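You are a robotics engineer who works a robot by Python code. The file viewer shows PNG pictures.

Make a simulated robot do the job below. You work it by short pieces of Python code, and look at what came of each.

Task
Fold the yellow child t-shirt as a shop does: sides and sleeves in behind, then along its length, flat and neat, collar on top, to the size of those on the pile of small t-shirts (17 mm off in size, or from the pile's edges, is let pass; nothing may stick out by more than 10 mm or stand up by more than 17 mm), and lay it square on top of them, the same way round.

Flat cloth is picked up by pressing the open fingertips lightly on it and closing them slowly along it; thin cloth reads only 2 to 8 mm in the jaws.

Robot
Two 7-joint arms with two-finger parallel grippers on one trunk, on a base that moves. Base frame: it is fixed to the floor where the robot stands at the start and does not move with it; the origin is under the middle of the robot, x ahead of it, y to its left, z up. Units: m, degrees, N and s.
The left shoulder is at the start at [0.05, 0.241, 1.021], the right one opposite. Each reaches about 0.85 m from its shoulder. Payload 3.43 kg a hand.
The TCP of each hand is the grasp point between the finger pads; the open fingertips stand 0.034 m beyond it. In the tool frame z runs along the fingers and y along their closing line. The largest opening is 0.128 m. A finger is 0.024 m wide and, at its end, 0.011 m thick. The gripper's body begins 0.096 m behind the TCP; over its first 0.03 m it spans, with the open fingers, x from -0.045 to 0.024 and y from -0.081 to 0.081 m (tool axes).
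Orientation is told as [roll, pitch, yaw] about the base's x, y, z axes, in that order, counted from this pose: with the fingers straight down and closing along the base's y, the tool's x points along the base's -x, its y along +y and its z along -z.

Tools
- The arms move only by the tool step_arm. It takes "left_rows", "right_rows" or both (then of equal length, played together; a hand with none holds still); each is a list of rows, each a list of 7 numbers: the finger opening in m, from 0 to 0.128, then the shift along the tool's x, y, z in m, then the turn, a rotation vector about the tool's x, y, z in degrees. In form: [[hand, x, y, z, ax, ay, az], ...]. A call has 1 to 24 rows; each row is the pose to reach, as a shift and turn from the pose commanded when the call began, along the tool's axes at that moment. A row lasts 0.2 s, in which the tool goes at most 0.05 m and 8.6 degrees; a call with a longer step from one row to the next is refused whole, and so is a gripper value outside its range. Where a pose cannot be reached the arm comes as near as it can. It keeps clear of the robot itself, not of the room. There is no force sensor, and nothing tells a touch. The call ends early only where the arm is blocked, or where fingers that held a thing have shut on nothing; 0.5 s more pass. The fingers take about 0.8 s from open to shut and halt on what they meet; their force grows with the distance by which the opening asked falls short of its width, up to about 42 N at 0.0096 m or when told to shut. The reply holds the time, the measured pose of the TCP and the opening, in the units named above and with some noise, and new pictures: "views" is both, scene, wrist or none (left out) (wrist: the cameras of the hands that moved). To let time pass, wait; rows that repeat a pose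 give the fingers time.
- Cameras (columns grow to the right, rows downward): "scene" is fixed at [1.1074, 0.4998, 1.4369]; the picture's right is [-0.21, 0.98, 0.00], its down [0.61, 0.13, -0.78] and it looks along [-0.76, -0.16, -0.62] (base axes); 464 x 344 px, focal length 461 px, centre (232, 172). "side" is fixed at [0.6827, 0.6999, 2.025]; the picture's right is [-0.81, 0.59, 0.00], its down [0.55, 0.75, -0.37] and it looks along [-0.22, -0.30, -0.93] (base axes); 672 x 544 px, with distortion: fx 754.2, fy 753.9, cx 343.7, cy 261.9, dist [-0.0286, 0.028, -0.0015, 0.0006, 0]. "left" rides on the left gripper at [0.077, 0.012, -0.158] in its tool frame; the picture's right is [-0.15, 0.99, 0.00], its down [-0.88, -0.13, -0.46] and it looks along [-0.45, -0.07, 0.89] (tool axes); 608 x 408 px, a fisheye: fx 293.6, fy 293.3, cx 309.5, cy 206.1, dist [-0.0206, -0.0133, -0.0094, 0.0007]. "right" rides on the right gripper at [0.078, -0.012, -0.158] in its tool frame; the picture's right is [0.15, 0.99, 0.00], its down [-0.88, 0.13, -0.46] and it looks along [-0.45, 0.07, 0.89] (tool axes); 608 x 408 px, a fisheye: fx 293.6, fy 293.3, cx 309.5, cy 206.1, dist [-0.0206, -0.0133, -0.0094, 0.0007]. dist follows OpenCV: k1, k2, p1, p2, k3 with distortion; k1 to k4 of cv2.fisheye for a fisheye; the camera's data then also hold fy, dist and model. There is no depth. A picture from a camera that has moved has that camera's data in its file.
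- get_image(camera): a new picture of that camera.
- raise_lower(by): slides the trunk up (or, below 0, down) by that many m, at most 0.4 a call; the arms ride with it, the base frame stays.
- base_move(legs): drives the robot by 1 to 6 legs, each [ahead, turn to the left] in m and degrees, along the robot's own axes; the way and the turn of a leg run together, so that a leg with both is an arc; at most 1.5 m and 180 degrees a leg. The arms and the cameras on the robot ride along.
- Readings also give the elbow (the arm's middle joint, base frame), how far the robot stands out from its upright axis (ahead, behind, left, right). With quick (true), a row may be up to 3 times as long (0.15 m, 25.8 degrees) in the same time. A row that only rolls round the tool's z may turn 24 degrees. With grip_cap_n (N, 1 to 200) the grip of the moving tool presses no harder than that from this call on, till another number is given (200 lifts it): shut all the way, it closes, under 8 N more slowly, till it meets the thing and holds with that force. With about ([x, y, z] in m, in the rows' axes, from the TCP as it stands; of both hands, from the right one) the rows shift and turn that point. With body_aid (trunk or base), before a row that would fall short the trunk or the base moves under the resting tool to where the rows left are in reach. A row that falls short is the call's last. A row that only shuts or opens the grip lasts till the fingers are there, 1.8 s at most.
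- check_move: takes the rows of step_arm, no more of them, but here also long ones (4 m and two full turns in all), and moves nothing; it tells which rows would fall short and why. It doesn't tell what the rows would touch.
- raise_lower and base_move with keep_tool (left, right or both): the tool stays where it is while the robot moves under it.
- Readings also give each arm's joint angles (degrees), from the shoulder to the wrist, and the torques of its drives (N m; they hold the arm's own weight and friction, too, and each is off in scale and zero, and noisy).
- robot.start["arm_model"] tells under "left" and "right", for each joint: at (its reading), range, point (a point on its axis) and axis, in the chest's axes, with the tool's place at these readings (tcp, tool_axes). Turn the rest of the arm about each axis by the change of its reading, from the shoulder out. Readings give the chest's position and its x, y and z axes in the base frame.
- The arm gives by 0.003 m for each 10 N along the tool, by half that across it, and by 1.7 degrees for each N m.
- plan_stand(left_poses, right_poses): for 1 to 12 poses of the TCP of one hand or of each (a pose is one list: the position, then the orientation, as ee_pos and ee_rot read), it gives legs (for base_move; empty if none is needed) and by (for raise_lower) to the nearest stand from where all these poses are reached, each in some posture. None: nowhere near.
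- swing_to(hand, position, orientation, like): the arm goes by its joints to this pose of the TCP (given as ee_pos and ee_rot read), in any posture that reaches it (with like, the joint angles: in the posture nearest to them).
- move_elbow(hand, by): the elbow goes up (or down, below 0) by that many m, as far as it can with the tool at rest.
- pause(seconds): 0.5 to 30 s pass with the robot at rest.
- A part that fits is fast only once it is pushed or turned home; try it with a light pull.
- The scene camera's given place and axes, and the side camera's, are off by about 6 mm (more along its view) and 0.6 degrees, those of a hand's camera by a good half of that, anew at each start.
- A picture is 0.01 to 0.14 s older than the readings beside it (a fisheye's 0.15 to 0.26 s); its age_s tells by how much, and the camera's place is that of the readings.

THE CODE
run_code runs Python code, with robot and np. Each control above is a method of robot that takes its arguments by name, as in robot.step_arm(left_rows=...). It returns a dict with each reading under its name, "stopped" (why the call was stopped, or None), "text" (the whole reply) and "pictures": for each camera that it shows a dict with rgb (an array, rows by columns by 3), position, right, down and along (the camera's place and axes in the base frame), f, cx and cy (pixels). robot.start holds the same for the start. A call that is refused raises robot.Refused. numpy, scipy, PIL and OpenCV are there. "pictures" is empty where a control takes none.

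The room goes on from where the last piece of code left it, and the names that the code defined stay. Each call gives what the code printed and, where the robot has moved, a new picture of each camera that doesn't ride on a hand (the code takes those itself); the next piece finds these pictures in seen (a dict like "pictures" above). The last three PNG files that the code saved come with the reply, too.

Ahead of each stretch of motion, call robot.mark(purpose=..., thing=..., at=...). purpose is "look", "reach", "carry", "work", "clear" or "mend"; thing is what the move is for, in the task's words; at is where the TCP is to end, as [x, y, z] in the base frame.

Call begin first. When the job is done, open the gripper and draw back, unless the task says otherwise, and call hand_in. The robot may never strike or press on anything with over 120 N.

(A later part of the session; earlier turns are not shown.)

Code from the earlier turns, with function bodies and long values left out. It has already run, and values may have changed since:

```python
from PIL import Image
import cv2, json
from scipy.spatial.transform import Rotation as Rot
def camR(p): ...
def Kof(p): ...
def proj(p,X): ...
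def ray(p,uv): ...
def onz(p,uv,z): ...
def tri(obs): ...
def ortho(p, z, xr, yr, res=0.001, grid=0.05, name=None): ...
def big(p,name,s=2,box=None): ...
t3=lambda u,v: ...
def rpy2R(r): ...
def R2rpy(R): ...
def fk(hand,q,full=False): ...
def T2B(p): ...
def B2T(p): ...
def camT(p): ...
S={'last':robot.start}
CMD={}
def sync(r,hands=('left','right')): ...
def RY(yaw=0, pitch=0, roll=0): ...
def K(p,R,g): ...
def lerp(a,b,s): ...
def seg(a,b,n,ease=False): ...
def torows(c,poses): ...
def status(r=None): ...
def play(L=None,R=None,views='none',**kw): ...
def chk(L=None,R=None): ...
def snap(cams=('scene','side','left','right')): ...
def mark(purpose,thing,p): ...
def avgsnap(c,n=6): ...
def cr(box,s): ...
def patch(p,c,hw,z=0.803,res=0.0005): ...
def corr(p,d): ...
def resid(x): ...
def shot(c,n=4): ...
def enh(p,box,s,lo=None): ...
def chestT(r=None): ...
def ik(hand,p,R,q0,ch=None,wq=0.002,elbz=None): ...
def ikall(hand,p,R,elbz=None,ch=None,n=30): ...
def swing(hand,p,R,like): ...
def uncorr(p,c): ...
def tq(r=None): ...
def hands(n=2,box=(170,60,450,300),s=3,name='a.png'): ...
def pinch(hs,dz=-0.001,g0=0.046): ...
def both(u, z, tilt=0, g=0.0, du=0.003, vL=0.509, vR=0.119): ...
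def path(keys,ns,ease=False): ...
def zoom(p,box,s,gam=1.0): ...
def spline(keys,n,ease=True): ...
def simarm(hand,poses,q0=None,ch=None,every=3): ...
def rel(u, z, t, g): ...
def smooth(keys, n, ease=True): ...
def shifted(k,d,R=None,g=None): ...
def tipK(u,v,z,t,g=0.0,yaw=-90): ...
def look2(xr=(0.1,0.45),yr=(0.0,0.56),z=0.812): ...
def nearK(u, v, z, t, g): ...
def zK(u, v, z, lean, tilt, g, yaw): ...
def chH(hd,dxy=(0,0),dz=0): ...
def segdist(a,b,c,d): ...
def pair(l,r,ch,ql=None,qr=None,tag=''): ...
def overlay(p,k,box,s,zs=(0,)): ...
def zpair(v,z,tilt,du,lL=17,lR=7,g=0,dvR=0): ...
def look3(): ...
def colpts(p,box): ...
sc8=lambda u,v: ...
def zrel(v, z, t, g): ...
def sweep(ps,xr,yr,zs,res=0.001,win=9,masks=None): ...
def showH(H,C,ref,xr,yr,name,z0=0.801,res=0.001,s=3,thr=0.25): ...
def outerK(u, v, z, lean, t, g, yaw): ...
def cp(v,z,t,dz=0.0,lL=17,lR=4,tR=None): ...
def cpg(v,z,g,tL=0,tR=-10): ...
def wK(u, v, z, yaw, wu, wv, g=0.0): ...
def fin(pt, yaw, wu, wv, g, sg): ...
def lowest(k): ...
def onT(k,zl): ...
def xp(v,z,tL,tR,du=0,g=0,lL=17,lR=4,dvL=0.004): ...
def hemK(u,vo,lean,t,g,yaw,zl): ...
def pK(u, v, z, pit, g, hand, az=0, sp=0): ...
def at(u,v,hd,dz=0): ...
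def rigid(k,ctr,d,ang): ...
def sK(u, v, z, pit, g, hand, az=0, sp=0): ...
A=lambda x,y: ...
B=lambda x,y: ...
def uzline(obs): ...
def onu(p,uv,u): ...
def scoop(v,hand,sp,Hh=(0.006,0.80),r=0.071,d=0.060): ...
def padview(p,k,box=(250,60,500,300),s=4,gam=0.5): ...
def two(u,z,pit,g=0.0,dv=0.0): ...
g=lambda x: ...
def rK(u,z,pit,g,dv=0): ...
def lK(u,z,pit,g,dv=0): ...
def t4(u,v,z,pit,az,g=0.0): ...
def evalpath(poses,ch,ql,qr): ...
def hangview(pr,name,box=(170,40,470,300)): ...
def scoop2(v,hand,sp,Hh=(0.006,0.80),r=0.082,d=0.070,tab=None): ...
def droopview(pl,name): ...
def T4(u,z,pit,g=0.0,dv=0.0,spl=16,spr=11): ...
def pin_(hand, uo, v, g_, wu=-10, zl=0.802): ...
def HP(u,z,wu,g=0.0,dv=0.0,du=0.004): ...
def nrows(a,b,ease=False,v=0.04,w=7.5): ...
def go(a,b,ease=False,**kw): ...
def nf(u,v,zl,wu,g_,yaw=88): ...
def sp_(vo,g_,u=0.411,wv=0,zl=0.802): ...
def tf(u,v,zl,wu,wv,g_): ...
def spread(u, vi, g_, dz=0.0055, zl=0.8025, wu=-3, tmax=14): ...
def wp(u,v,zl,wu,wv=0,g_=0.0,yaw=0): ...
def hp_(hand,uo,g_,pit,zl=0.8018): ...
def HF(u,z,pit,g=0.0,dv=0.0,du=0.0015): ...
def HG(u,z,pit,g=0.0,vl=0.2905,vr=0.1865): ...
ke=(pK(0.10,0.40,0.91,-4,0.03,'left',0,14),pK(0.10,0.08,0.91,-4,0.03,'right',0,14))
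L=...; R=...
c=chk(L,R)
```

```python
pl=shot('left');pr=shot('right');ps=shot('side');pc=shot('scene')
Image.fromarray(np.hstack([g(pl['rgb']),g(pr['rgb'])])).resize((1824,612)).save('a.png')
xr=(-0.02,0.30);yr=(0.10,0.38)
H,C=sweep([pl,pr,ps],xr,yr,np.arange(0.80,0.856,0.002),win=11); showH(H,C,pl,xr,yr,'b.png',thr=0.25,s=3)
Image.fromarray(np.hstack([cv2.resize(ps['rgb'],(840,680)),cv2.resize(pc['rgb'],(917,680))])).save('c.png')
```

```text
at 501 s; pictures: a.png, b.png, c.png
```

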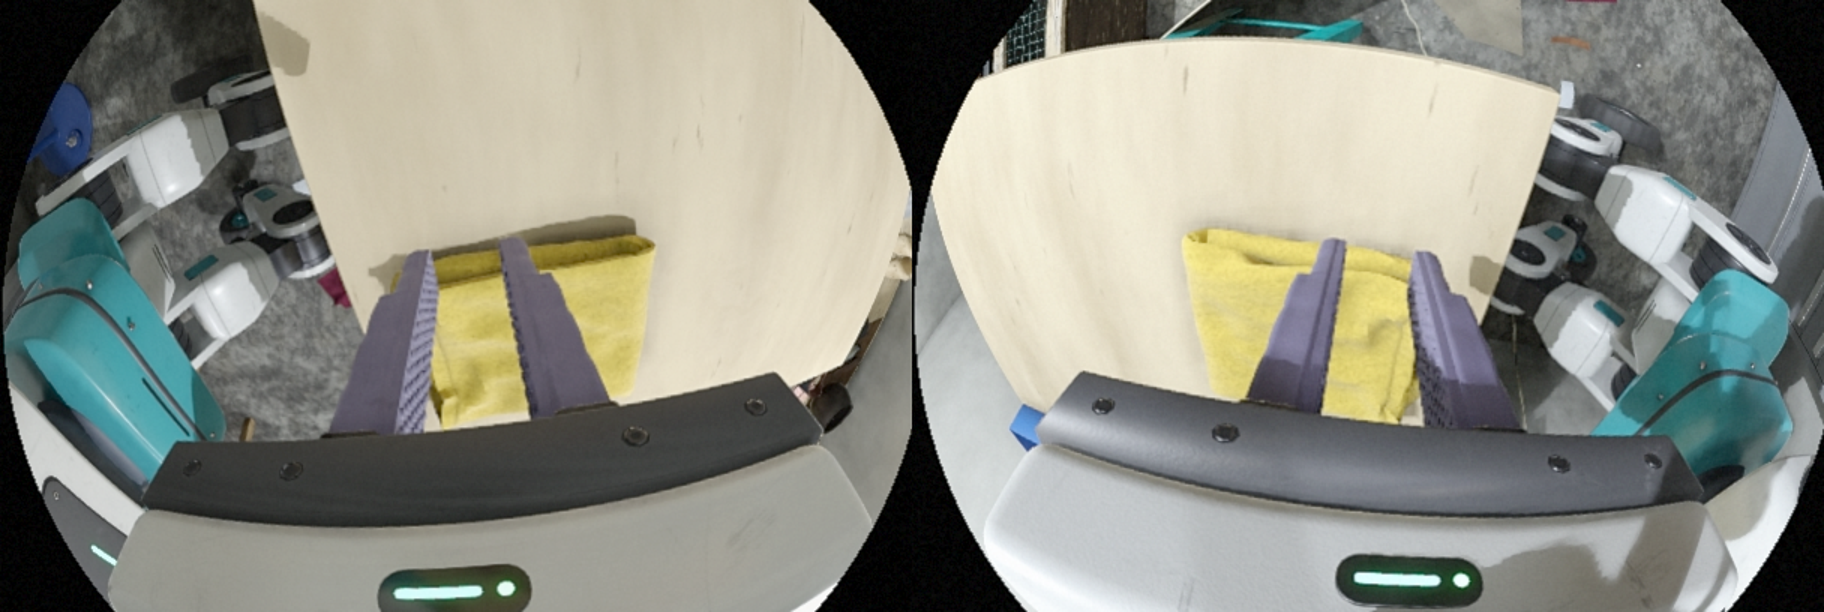

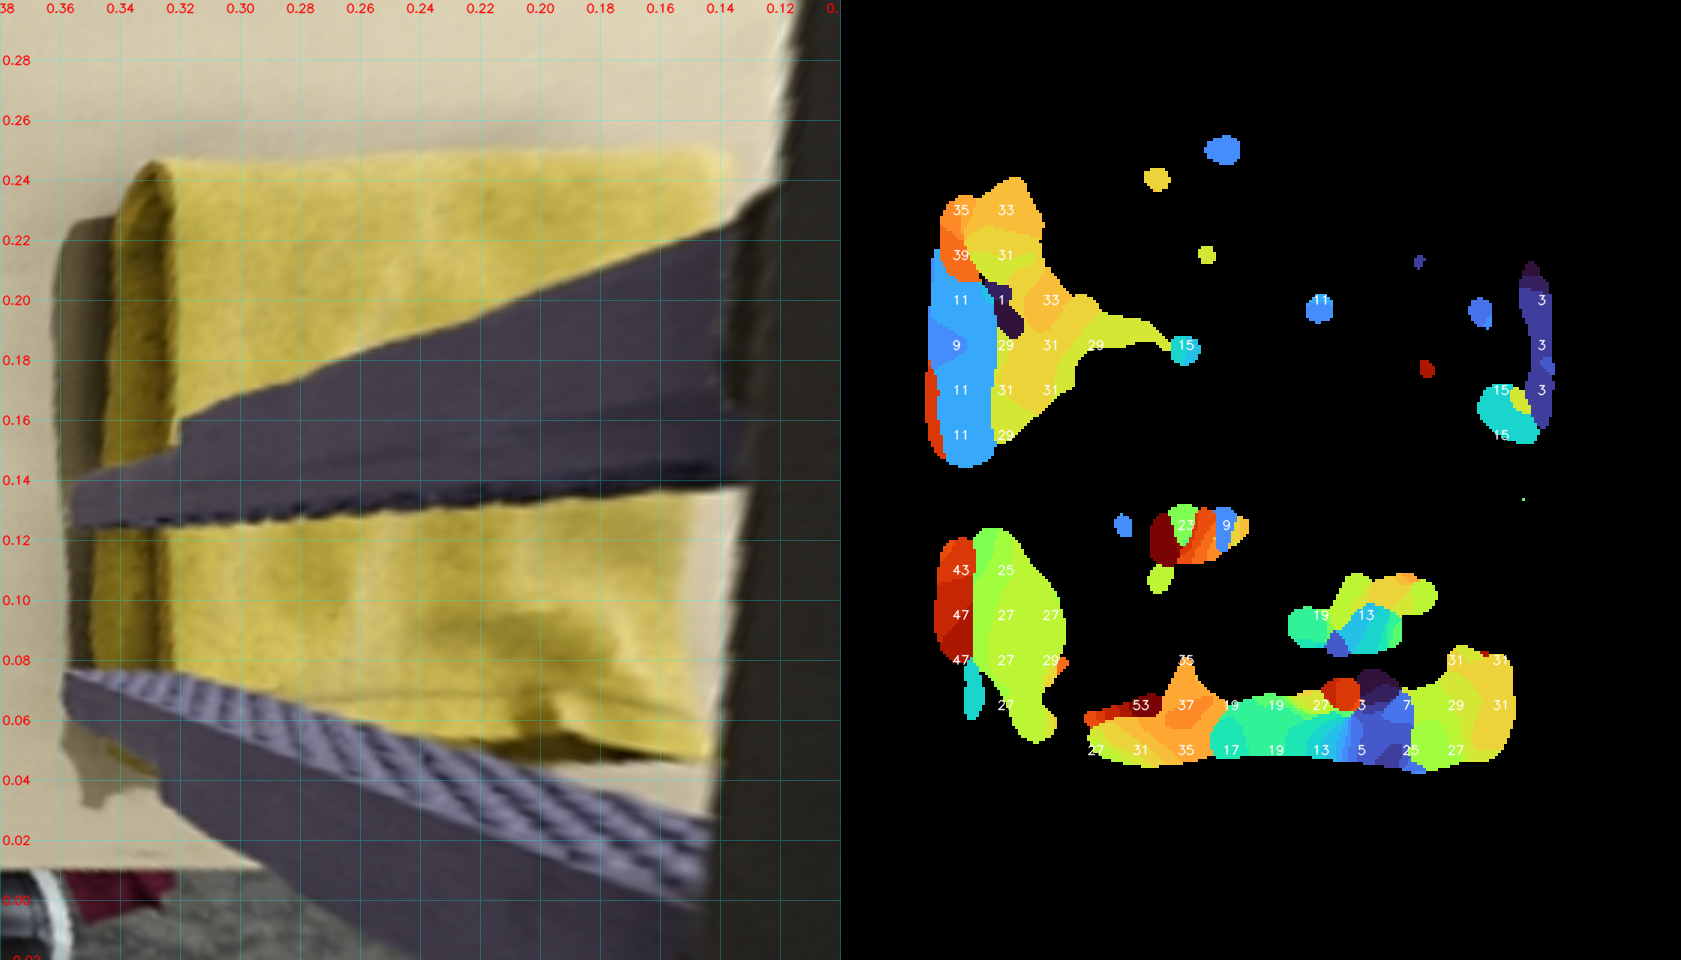

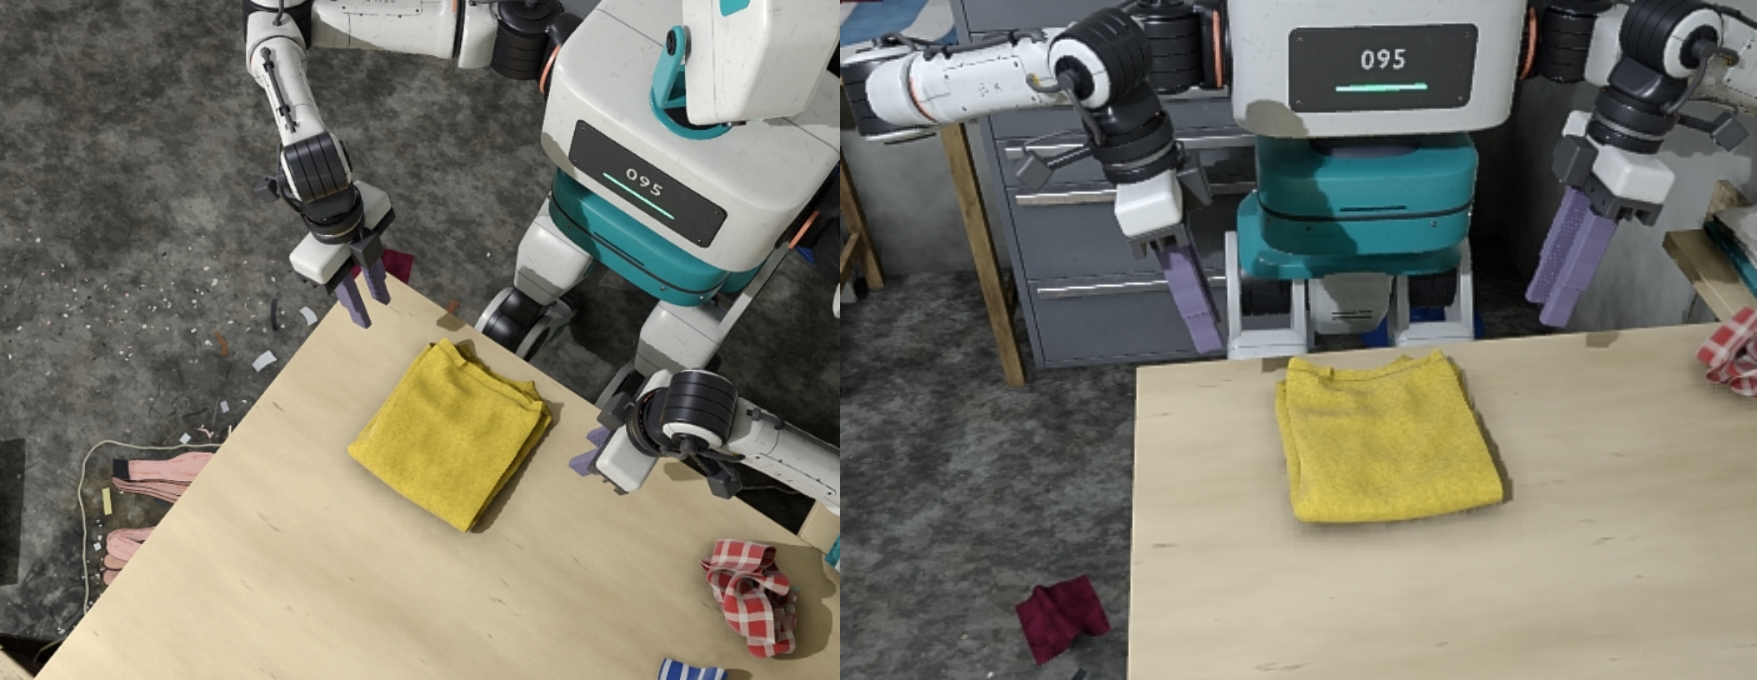

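```python
ps=shot('side',8);pc=shot('scene',8)
Image.fromarray(zoom(ps,(260,255,460,440),6,0.9)).save('a.png')
Image.fromarray(zoom(pc,(205,160,355,280),9,0.9)).save('b.png')
ortho(ps,0.83,(-0.02,0.30),(0.10,0.38),res=0.0003,grid=0.02,name='c.png');
```

```text
at 501 s; pictures: a.png, b.png, c.png
```

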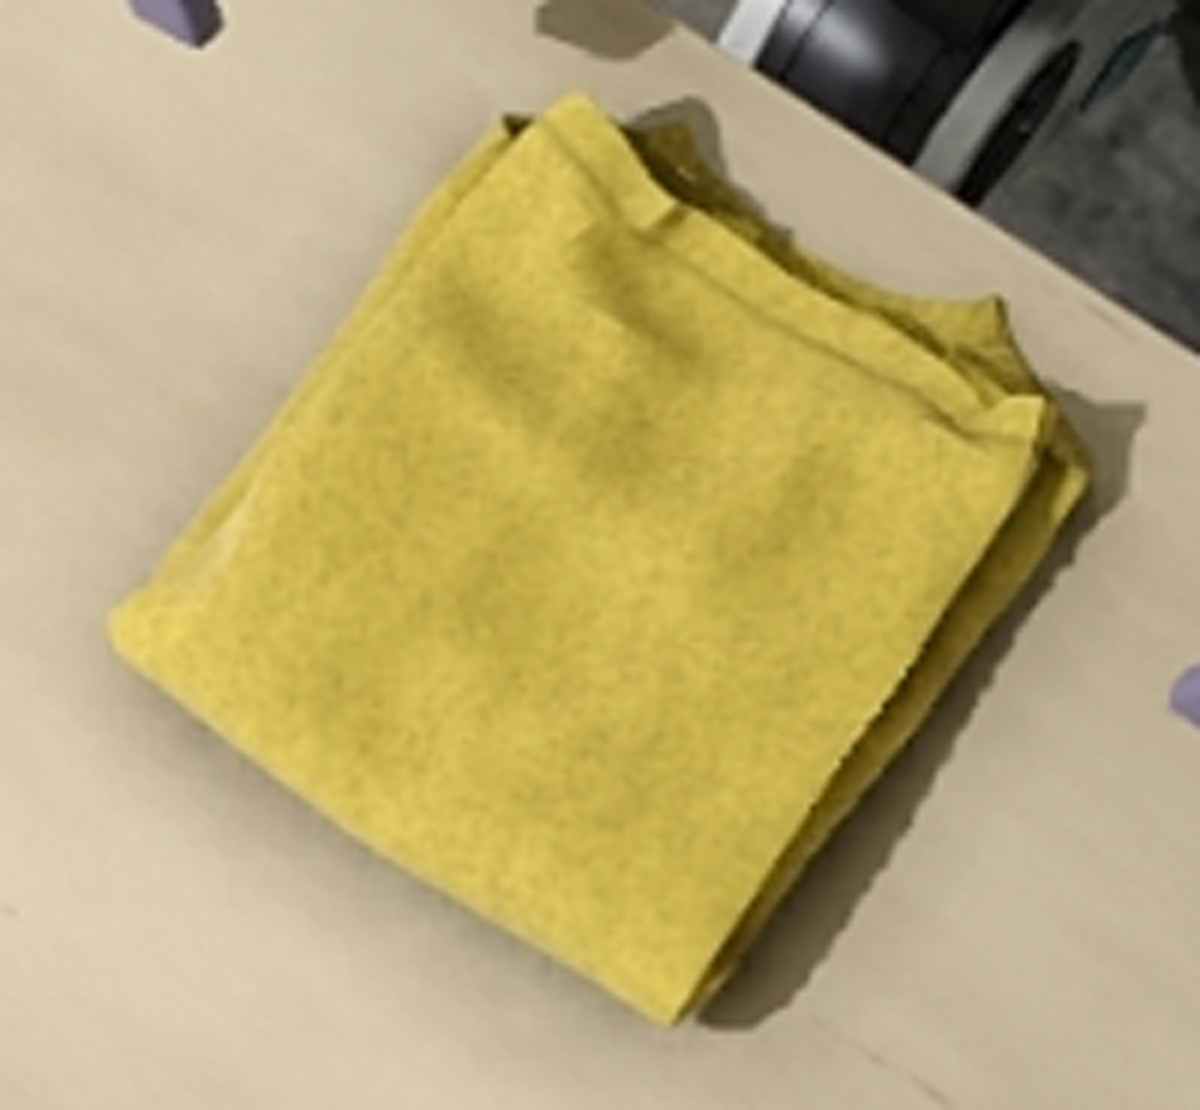

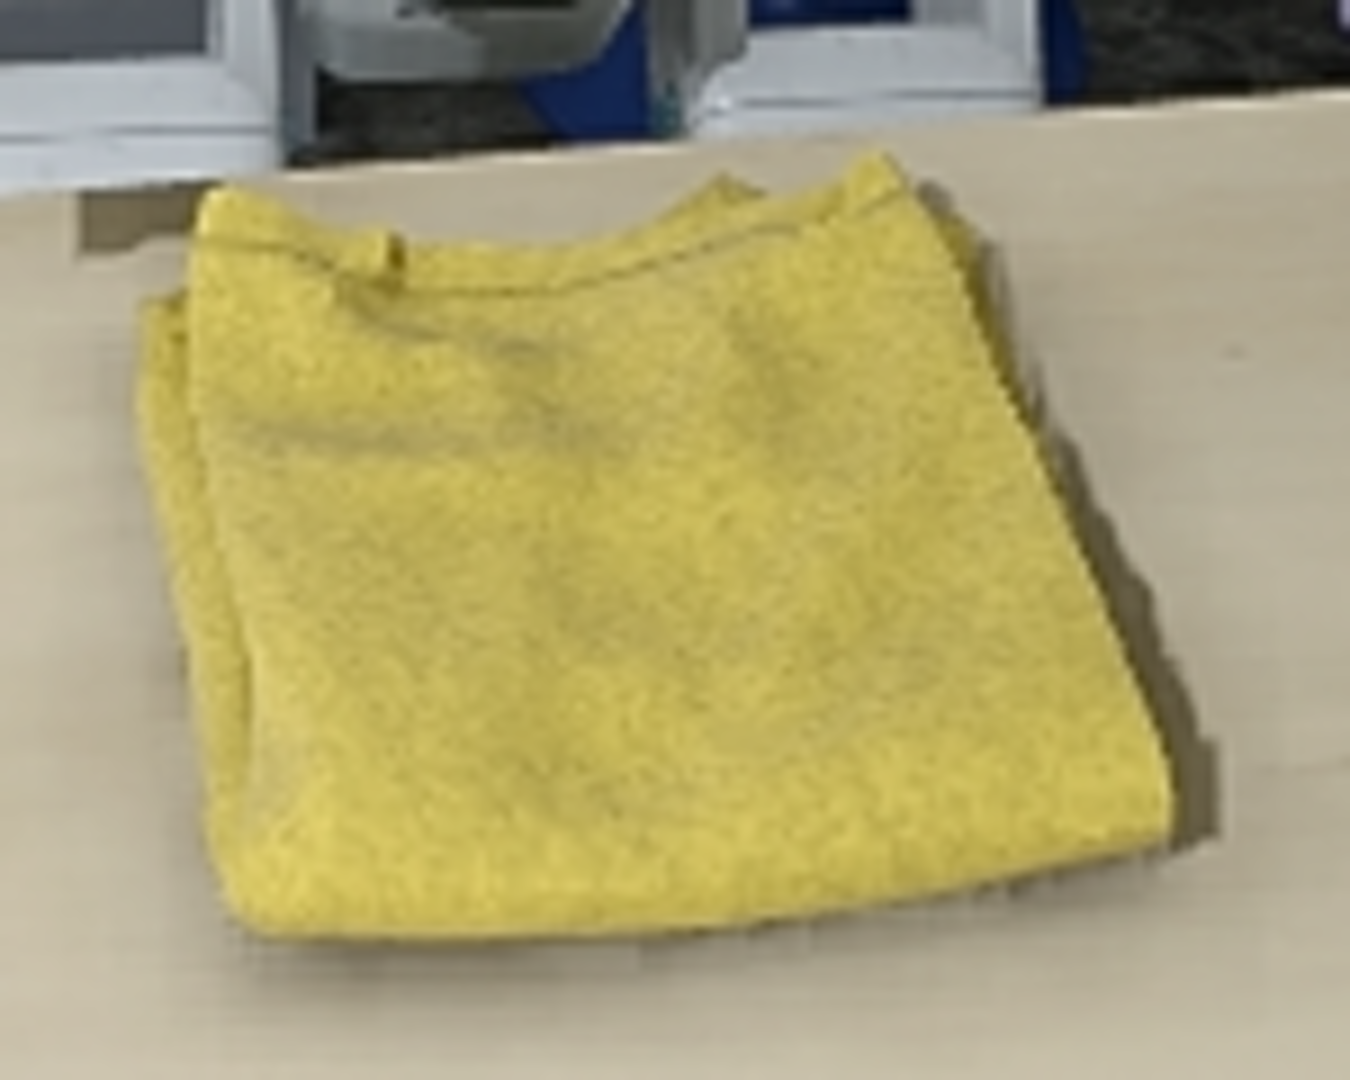

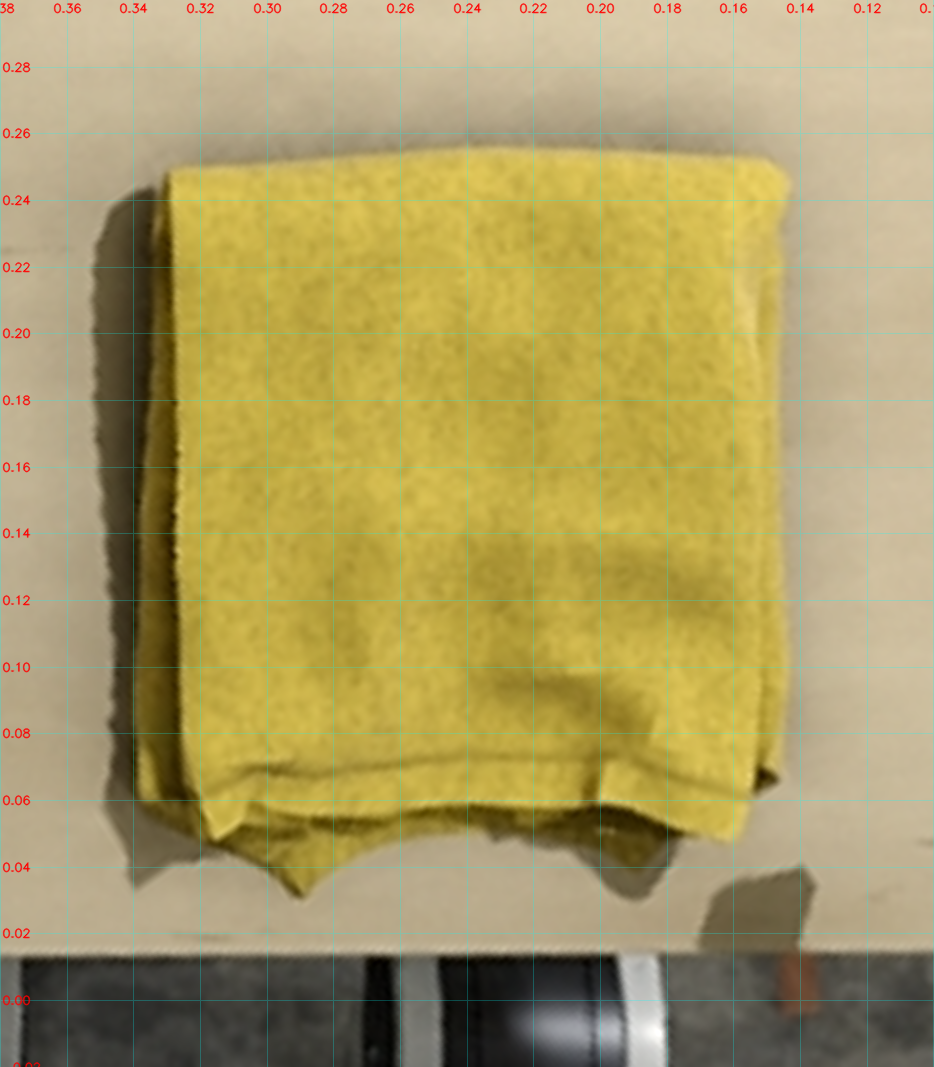

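```python
def sprd(hand,u,v,g_,dz=0.0125,zl=0.8075,sp=4,tmax=14):
    yaw=-90 if hand=='left' else 90; s=1 if hand=='left' else -1
    t=min(tmax,np.degrees(np.arctan2(dz,g_+0.011)))
    sg=np.sign(wK(0,0,0,yaw,0,0)['R'][0,1])
    return onT(fin((u,v,0.81),yaw,t,s*sp,g_,sg),zl)
def both(f): return (f('left',0.309),f('right',0.175))
k0=both(lambda h,v:sprd(h,0.168,v,0.035))
up=lambda ks,d:(shifted(ks[0],d),shifted(ks[1],d))
keys=[up(k0,[-0.005,0,0.05]),k0]+[both(lambda h,v:sprd(h,0.168,v,g_)) for g_ in (0.045,0.057,0.069,0.081,0.093,0.105,0.117,0.128,0.128)]
ns=[5,4]+[1]*9
keys.append(up(keys[-1],[0,0,0.045])); ns.append(2)
d0=(onT(pK(0.235,0.311,0.81,-3,0.016,'left',0,3),0.8075),onT(pK(0.235,0.167,0.81,-3,0.016,'right',0,3),0.8075))
keys2=[up(d0,[0,0,0.05]),d0,d0,up(d0,[0,0,0.04]),(pK(0.19,0.36,0.905,-4,0.05,'left',0,10),pK(0.19,0.11,0.905,-4,0.05,'right',0,10))]
L,R=path(keys+keys2,ns+[5,4,1,2,3])
print([round(float(lowest(k)),3) for k in L])
c=chk(L,R)
if 'every row is in reach' in c['text']:
    mark('work','yellow t-shirt: smooth the hem and press the fold flat',(d0[0]['p']+d0[1]['p'])/2)
    r=play(L,R,grip_cap_n=200); status()
    ps=shot('scene');pd=shot('side');pl=shot('left');pr=shot('right')
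    xr=(-0.0,0.29); yr=(0.10,0.38)
    H,C=sweep([pd,ps,pl,pr],xr,yr,np.arange(0.798,0.865,0.002),win=11); showH(H,C,pd,xr,yr,'a.png',thr=0.15,s=3)
    big(ps,'b.png',7,(190,150,370,290))
    Image.fromarray(np.hstack([zoom(pl,(180,100,440,300),3.6,0.7),zoom(pr,(180,100,440,300),3.6,0.7)])).save('c.png')
```

```text
[0.898, 0.888, 0.878, 0.868, 0.858, 0.845, 0.833, 0.82, 0.807, 0.807, 0.807, 0.807, 0.807, 0.807, 0.807, 0.807, 0.807, 0.807, 0.83, 0.853, 0.855, 0.857, 0.859, 0.858, 0.858, 0.845, 0.833, 0.82, 0.807, 0.807, 0.828, 0.848, 0.865, 0.883, 0.9]
every row is in reach
left T [0.1874 0.3661 0.9383] err [-0.3  0.2 -0.1] rpy [  4.2  -9.8 -90.9] w 0.0502 q [96.1, 29.2, -75.3, 88.8, 95.9, -97.1, -26.8] elb [0.0258 0.6532 1.077 ]
right T [0.1883 0.1037 0.938 ] err [ 0.6 -0.4 -0.4] rpy [-3.9 -9.8 90.8] w 0.0502 q [99.8, 38.2, -81.2, 87.2, 101.0, -95.3, -41.8] elb [-0.0351 -0.138   1.089 ]
t 509.6 base T [-0.3208  0.2936] -2.6 chest z 1.0427 out [0.58, 0.28, 0.44, 0.48] stopped None
at 510 s; pictures: scene, side, a.png, b.png, c.png
```

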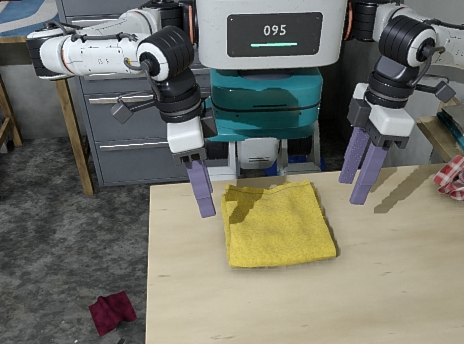

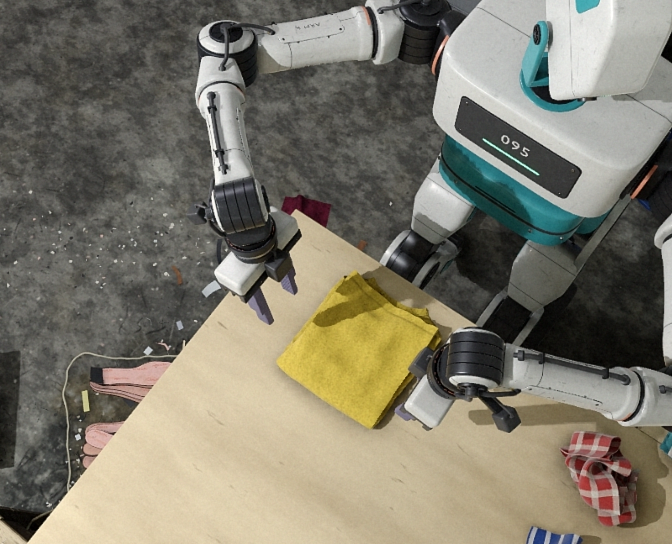

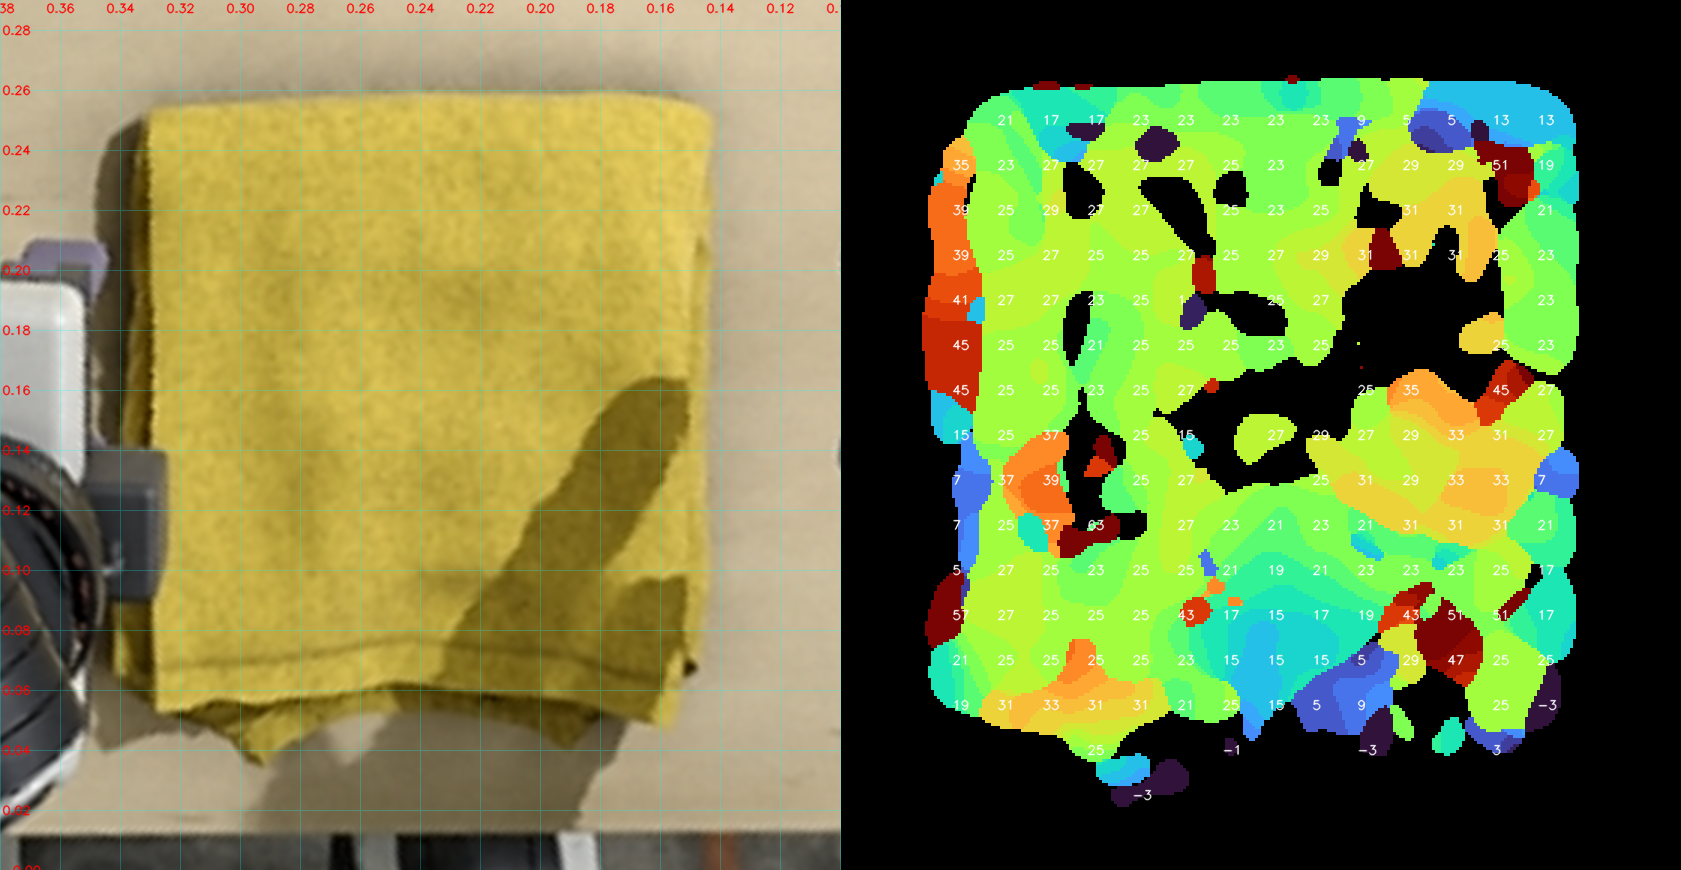

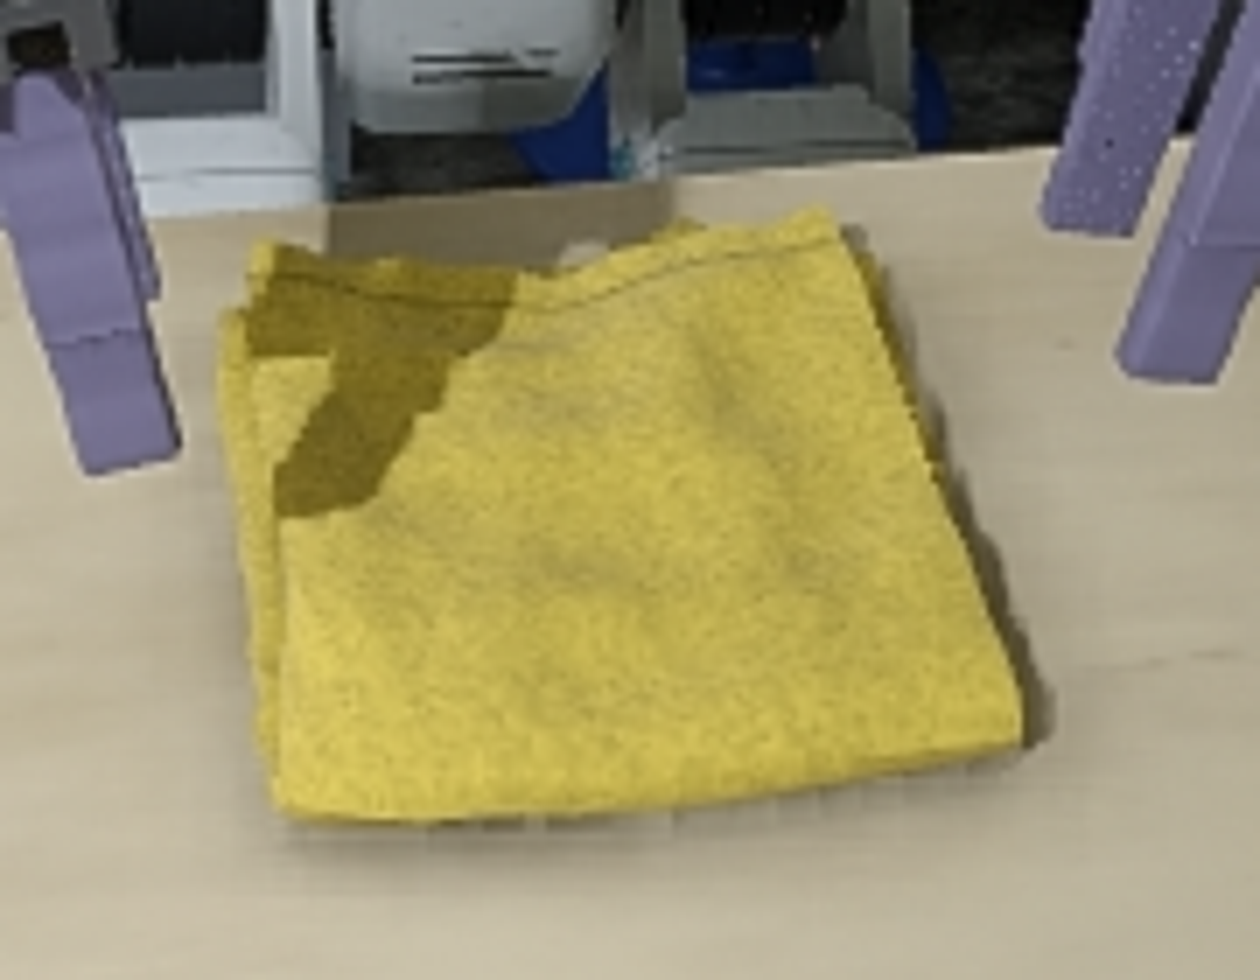

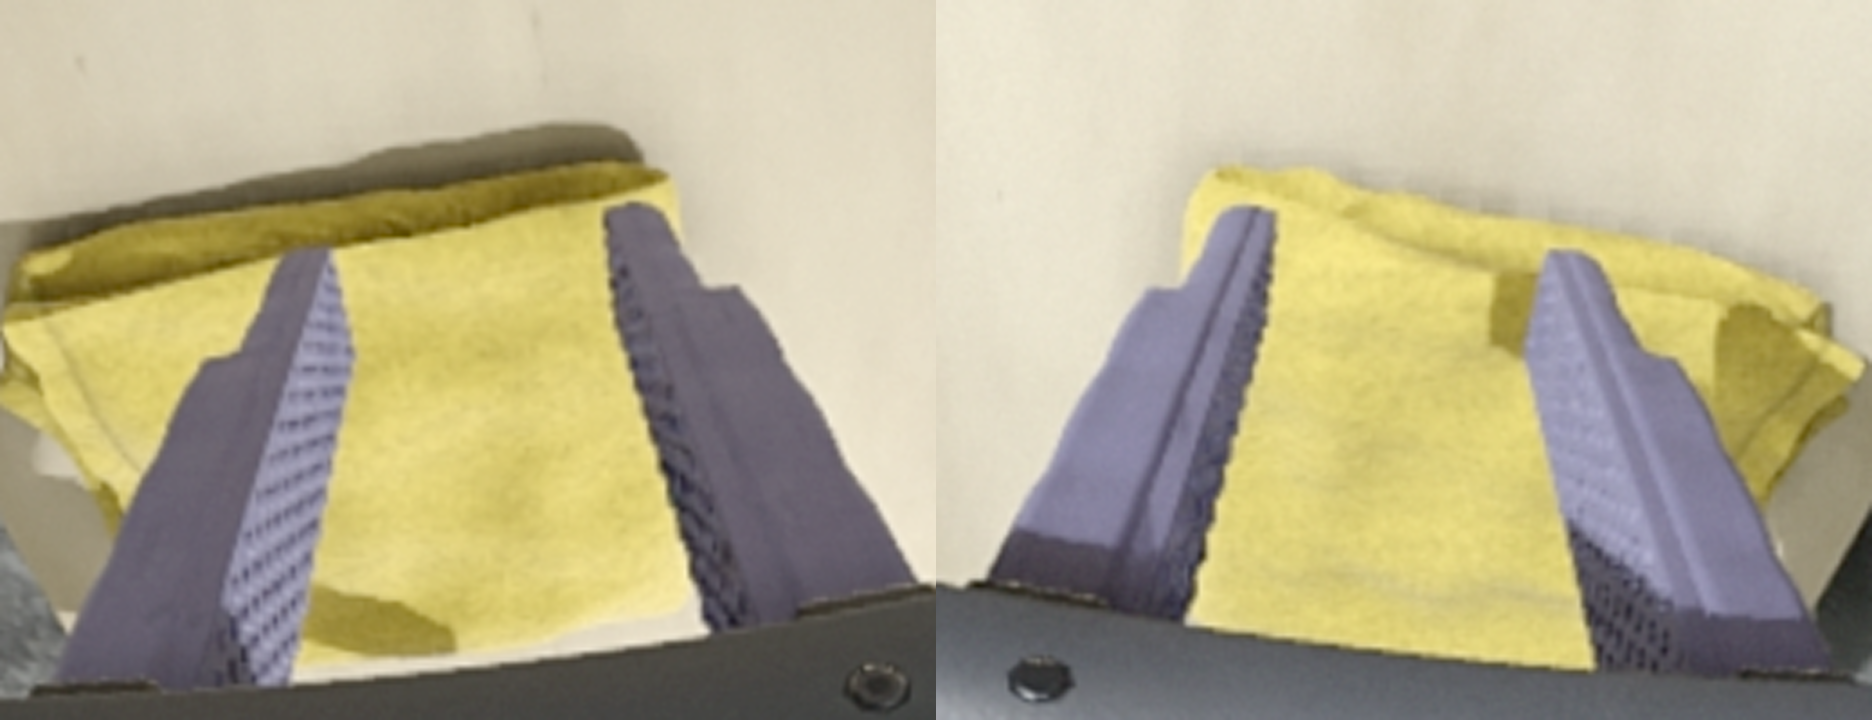

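```python
ctr=(0.113,0.240)
def tw(s,ctr,dv,uend,ang,lean=15,zl=0.807,bump=0.028):
    # press-twist pose at progress s (0..1)
    sm=lambda x:(lambda y:y*y*(3-2*y))(np.clip(x,0,1))
    du=bump*sm(s/0.25)+(uend-ctr[0]-bump)*sm((s-0.55)/0.45)
    a=ang*np.clip(s/0.92,0,1)
    k=wK(ctr[0]+du,ctr[1]+dv*sm(s),0.81,-180+a,-lean*sm((s-0.6)/0.4),0,0.128)
    # lean about the closing axis, so both tips stay level
    R0=RY(-180+a); ax=R0[:,1]; sgn=np.sign(RY(0)[1,1])
    Rl=Rot.from_rotvec(ax*sgn*np.radians(-lean*sm((s-0.6)/0.4))).as_matrix()@R0
    return onT(K(np.array([ctr[0]+du,ctr[1]+dv*sm(s),0.81])-Rl[:,2]*0.034,Rl,0.128),zl)
kp=tw(0,ctr,0.042,0.053,180.5)
L=go(CMD['left'],shifted(kp,[0,0,0.045]),True,w=8.0)+seg(shifted(kp,[0,0,0.045]),kp,4,True)
kr=pK(0.03,0.05,0.93,-12,0.128,'right',0,14)
R=seg(CMD['right'],kr,8,True); R+=[kr]*(len(L)-len(R))
N=30
ss=[0.6*(i/N)+0.4*(0.5-0.5*np.cos(np.pi*i/N)) for i in range(1,N+1)]
L2=[tw(s,ctr,0.042,0.053,180.5) for s in ss]
def steps(Ls,k0):
    P=[k0]+Ls; return max(np.linalg.norm(a['p']-b['p']) for a,b in zip(P,P[1:])),max(np.degrees(Rot.from_matrix(a['R'].T@b['R']).magnitude()) for a,b in zip(P,P[1:]))
print(len(L),steps(L,CMD['left']),steps(L2,kp),steps(R,CMD['right']))
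print(L2[-1]['p'],np.round(L2[-1]['R'],2),[round(float(lowest(k)),3) for k in L])
c=chk(L,R); c2=chk(L+L2)
```

```text
18 (np.float64(0.014201809593025033), np.float64(8.235342002259134)) (np.float64(0.011872577591901225), np.float64(8.025519047785112)) (np.float64(0.028082128525135017), np.float64(1.4144932113103483))
[0.0442 0.2819 0.8429] [[-0.97 -0.01  0.26]
 [-0.01  1.    0.  ]
 [-0.26  0.   -0.97]] [0.898, 0.895, 0.891, 0.887, 0.883, 0.878, 0.874, 0.869, 0.865, 0.861, 0.858, 0.856, 0.854, 0.852, 0.843, 0.83, 0.816, 0.807]
every row is in reach
every row is in reach
at 510 s; pictures: scene, side
```

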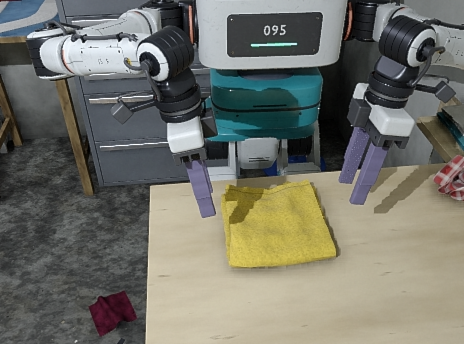

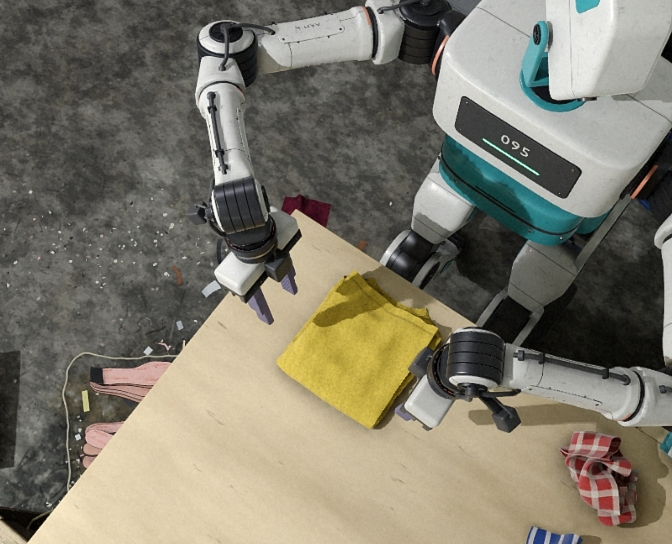

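```python
mark('carry','folded yellow t-shirt: turn it on the table, fold end to the front edge',L2[-1]['p'])
r=play(L,R); tq()
r=play(L2[:18]); status(r)
ps=shot('scene');pd=shot('side');pl=shot('left');pr=shot('right')
a=ortho(pd,0.825,(-0.06,0.30),(0.08,0.46),res=0.0004); b=ortho(pl,0.825,(-0.06,0.30),(0.08,0.46),res=0.0004)
Image.fromarray(g(np.hstack([a,b]))).save('a.png'); big(ps,'b.png',6,(190,130,400,300))
```

```text
tq [11.86, 1.28, 4.72, 1.43, 0.05, 0.1, 0.09] [6.93, -1.19, 5.05, -2.61, -0.09, 0.46, 0.01]
left T [0.1351 0.2685 0.8434] err [ 0.1 -0.1  2.4] rpy [  0.1  -0.3 -58.5] w 0.128 q [89.1, 10.8, -82.3, 86.2, 88.5, -97.3, 19.3] elb [0.0519 0.5557 1.041 ]
right T [0.0231 0.0421 0.9618] err [-0.   0.3 -0.5] rpy [-12.2 -13.6  93. ] w 0.128 q [102.8, 72.0, -71.9, 128.8, 110.4, -92.4, -32.8] elb [-0.182  -0.2446  1.074 ]
t 517.6 base T [-0.3208  0.2936] -2.6 chest z 1.0426 out [0.53, 0.28, 0.34, 0.6] stopped None
at 518 s; pictures: scene, side, a.png, b.png
```

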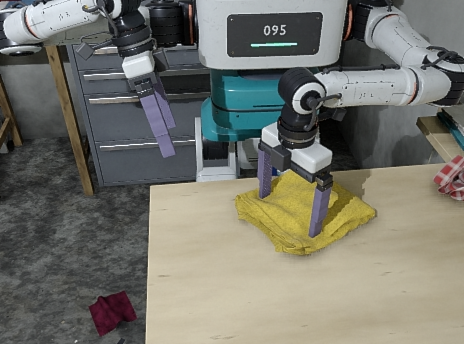

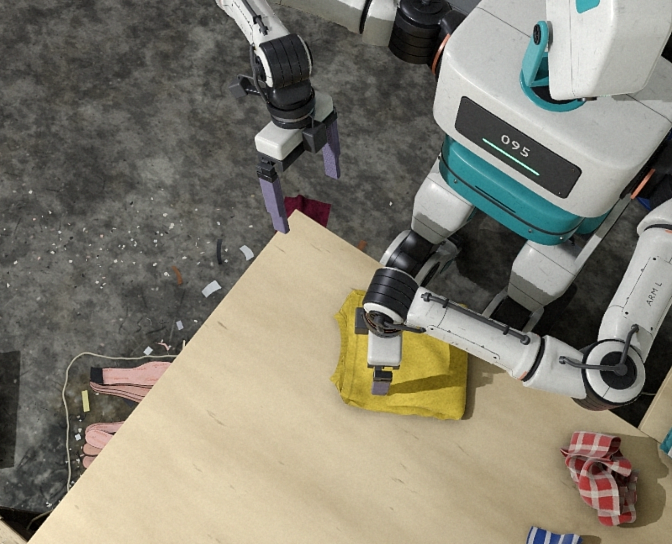

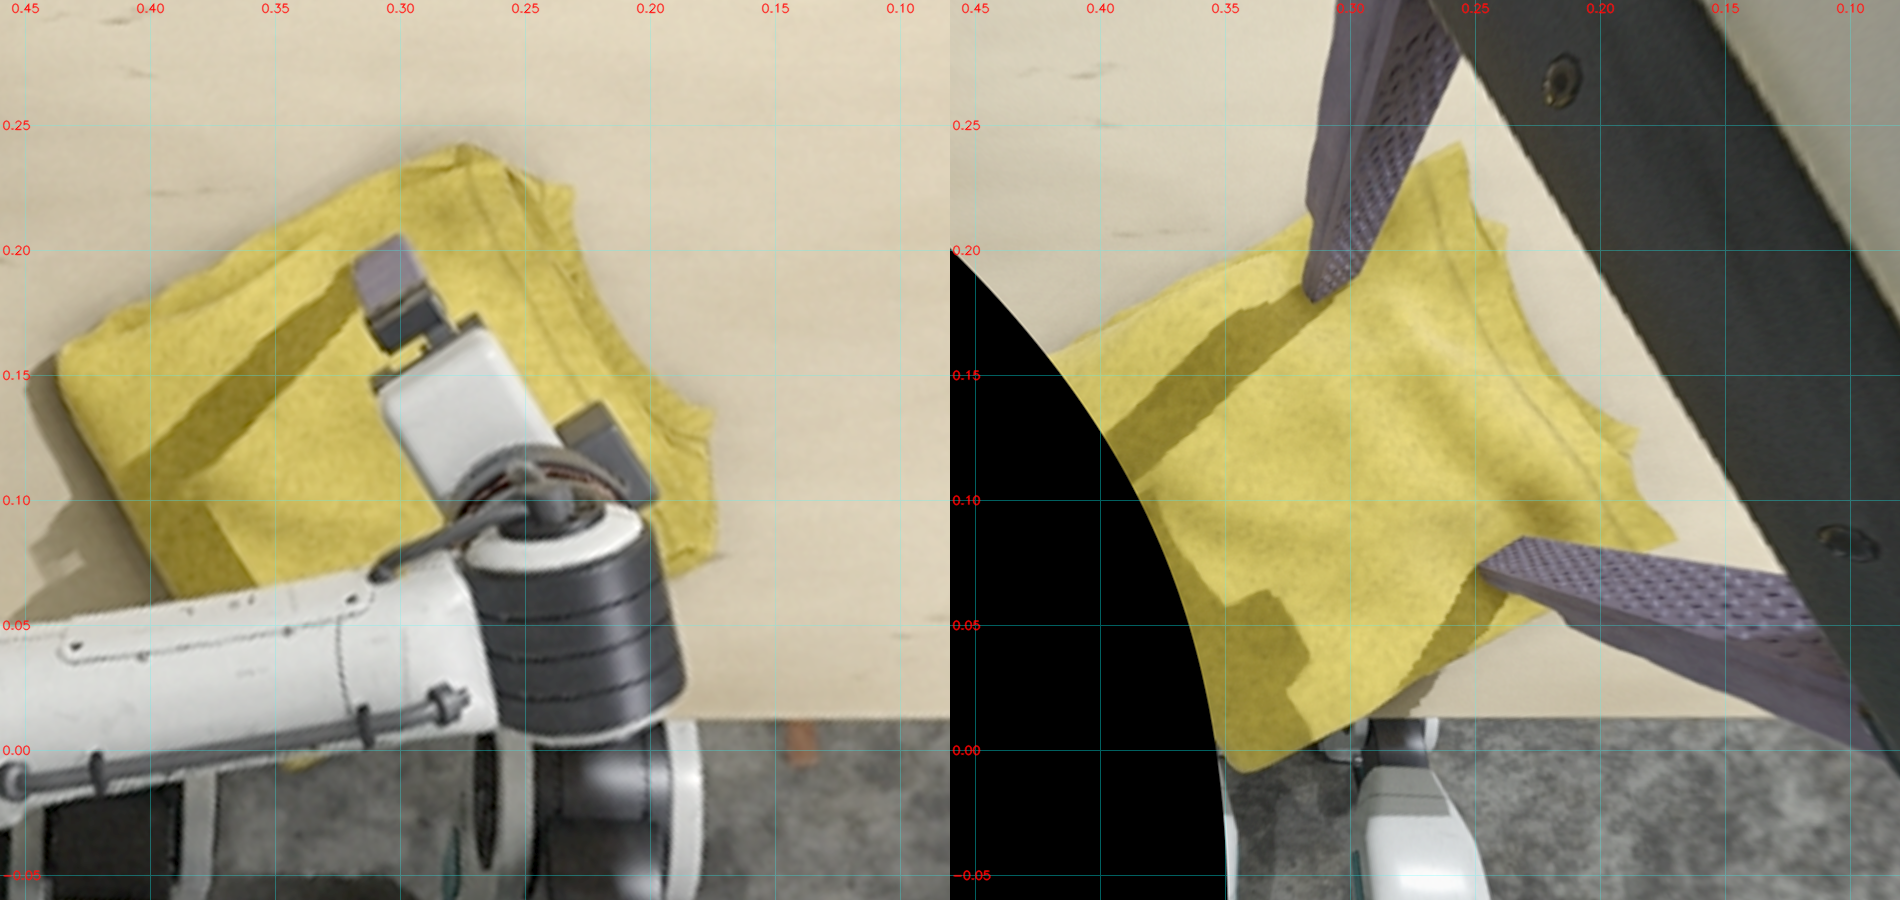

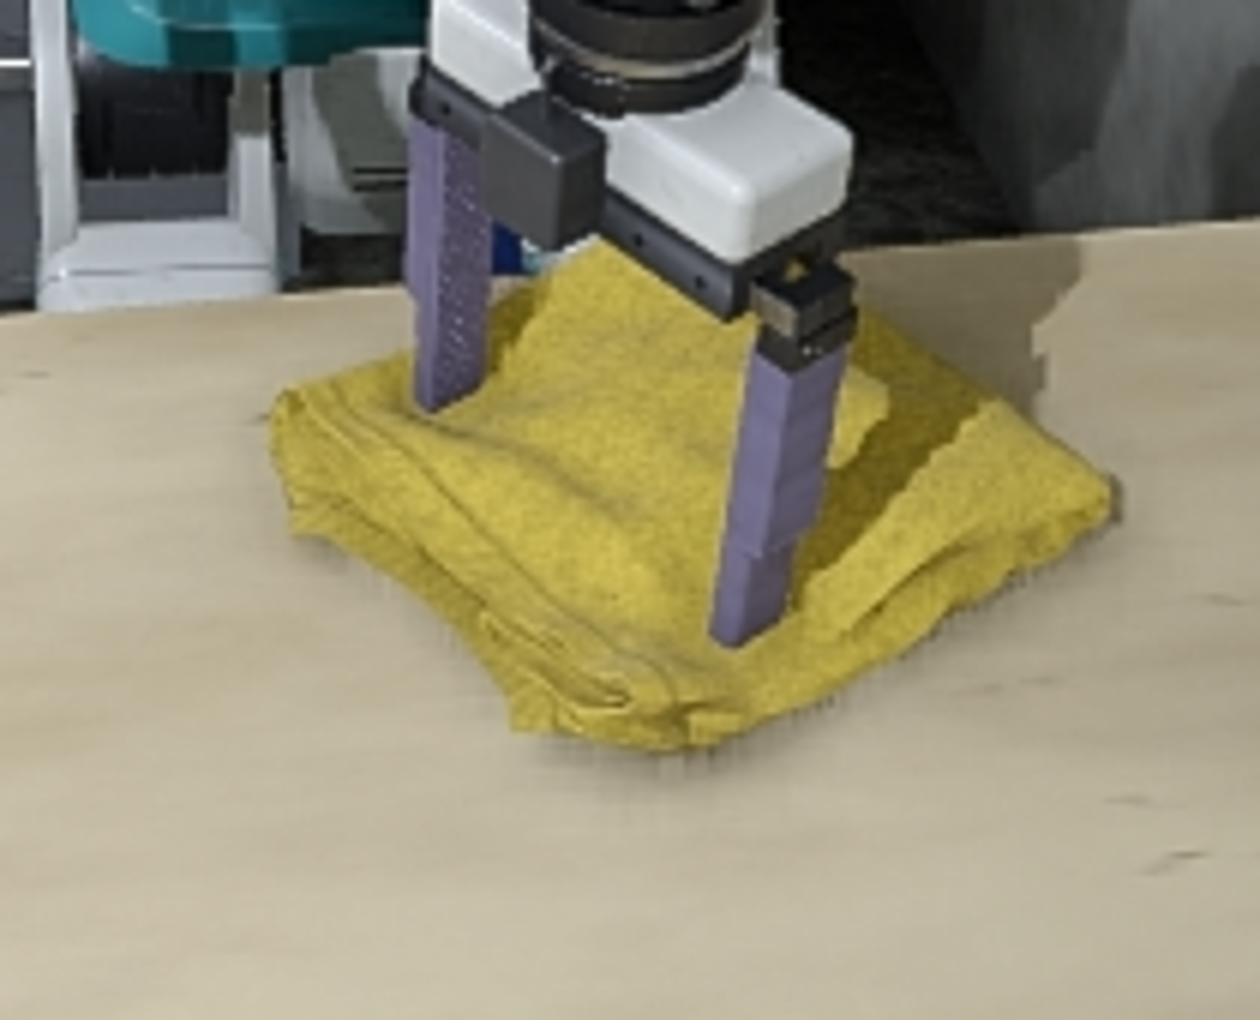

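```python
r=play(L2[18:]); tq(); print(r['left_ee_pos'])
mark('reach','yellow t-shirt: fold end',[-0.05,0.24,0.80])
r=robot.base_move(legs=[[-0.225,0]],keep_tool='left'); S['last']=r; status(r); tq()
ps=shot('scene');pd=shot('side');pl=shot('left');pr=shot('right')
a=ortho(pd,0.825,(-0.16,0.20),(0.08,0.44),res=0.0004); b=ortho(pl,0.825,(-0.16,0.20),(0.08,0.44),res=0.0004)
Image.fromarray(g(np.hstack([a,b]))).save('a.png')
Image.fromarray(np.hstack([pl['rgb'],pr['rgb']])).resize((1824,612),Image.BICUBIC).save('c.png')
```

```text
tq [11.29, 0.23, 4.77, 1.06, 0.06, 0.42, 0.09] [7.53, -1.24, 4.97, -2.82, 0.01, 0.41, 0.07]
[0.3559, 0.4513, 0.8445]
left T [0.0444 0.28   0.8449] err [ 0.2 -1.9  2. ] rpy [ -0.1 -15.2   0.3] w 0.128 q [91.0, 5.9, -85.7, 66.3, 75.7, -87.6, 63.2] elb [-0.1695  0.5377  1.049 ]
right T [-0.202   0.051   0.9618] err [-225.2    9.2   -0.5] rpy [-12.2 -13.6  92.7] w 0.128 q [102.8, 71.9, -71.9, 128.8, 110.5, -92.5, -32.8] elb [-0.4078 -0.2347  1.074 ]
t 529.2 base T [-0.5424  0.299 ] -2.9 chest z 1.0421 out [0.61, 0.28, 0.32, 0.6] stopped None
tq [14.38, 0.18, 5.1, 0.67, 0.0, 0.49, 0.04] [7.57, -1.35, 4.84, -2.54, -0.03, 0.43, 0.01]
at 529 s; pictures: scene, side, a.png, c.png
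```

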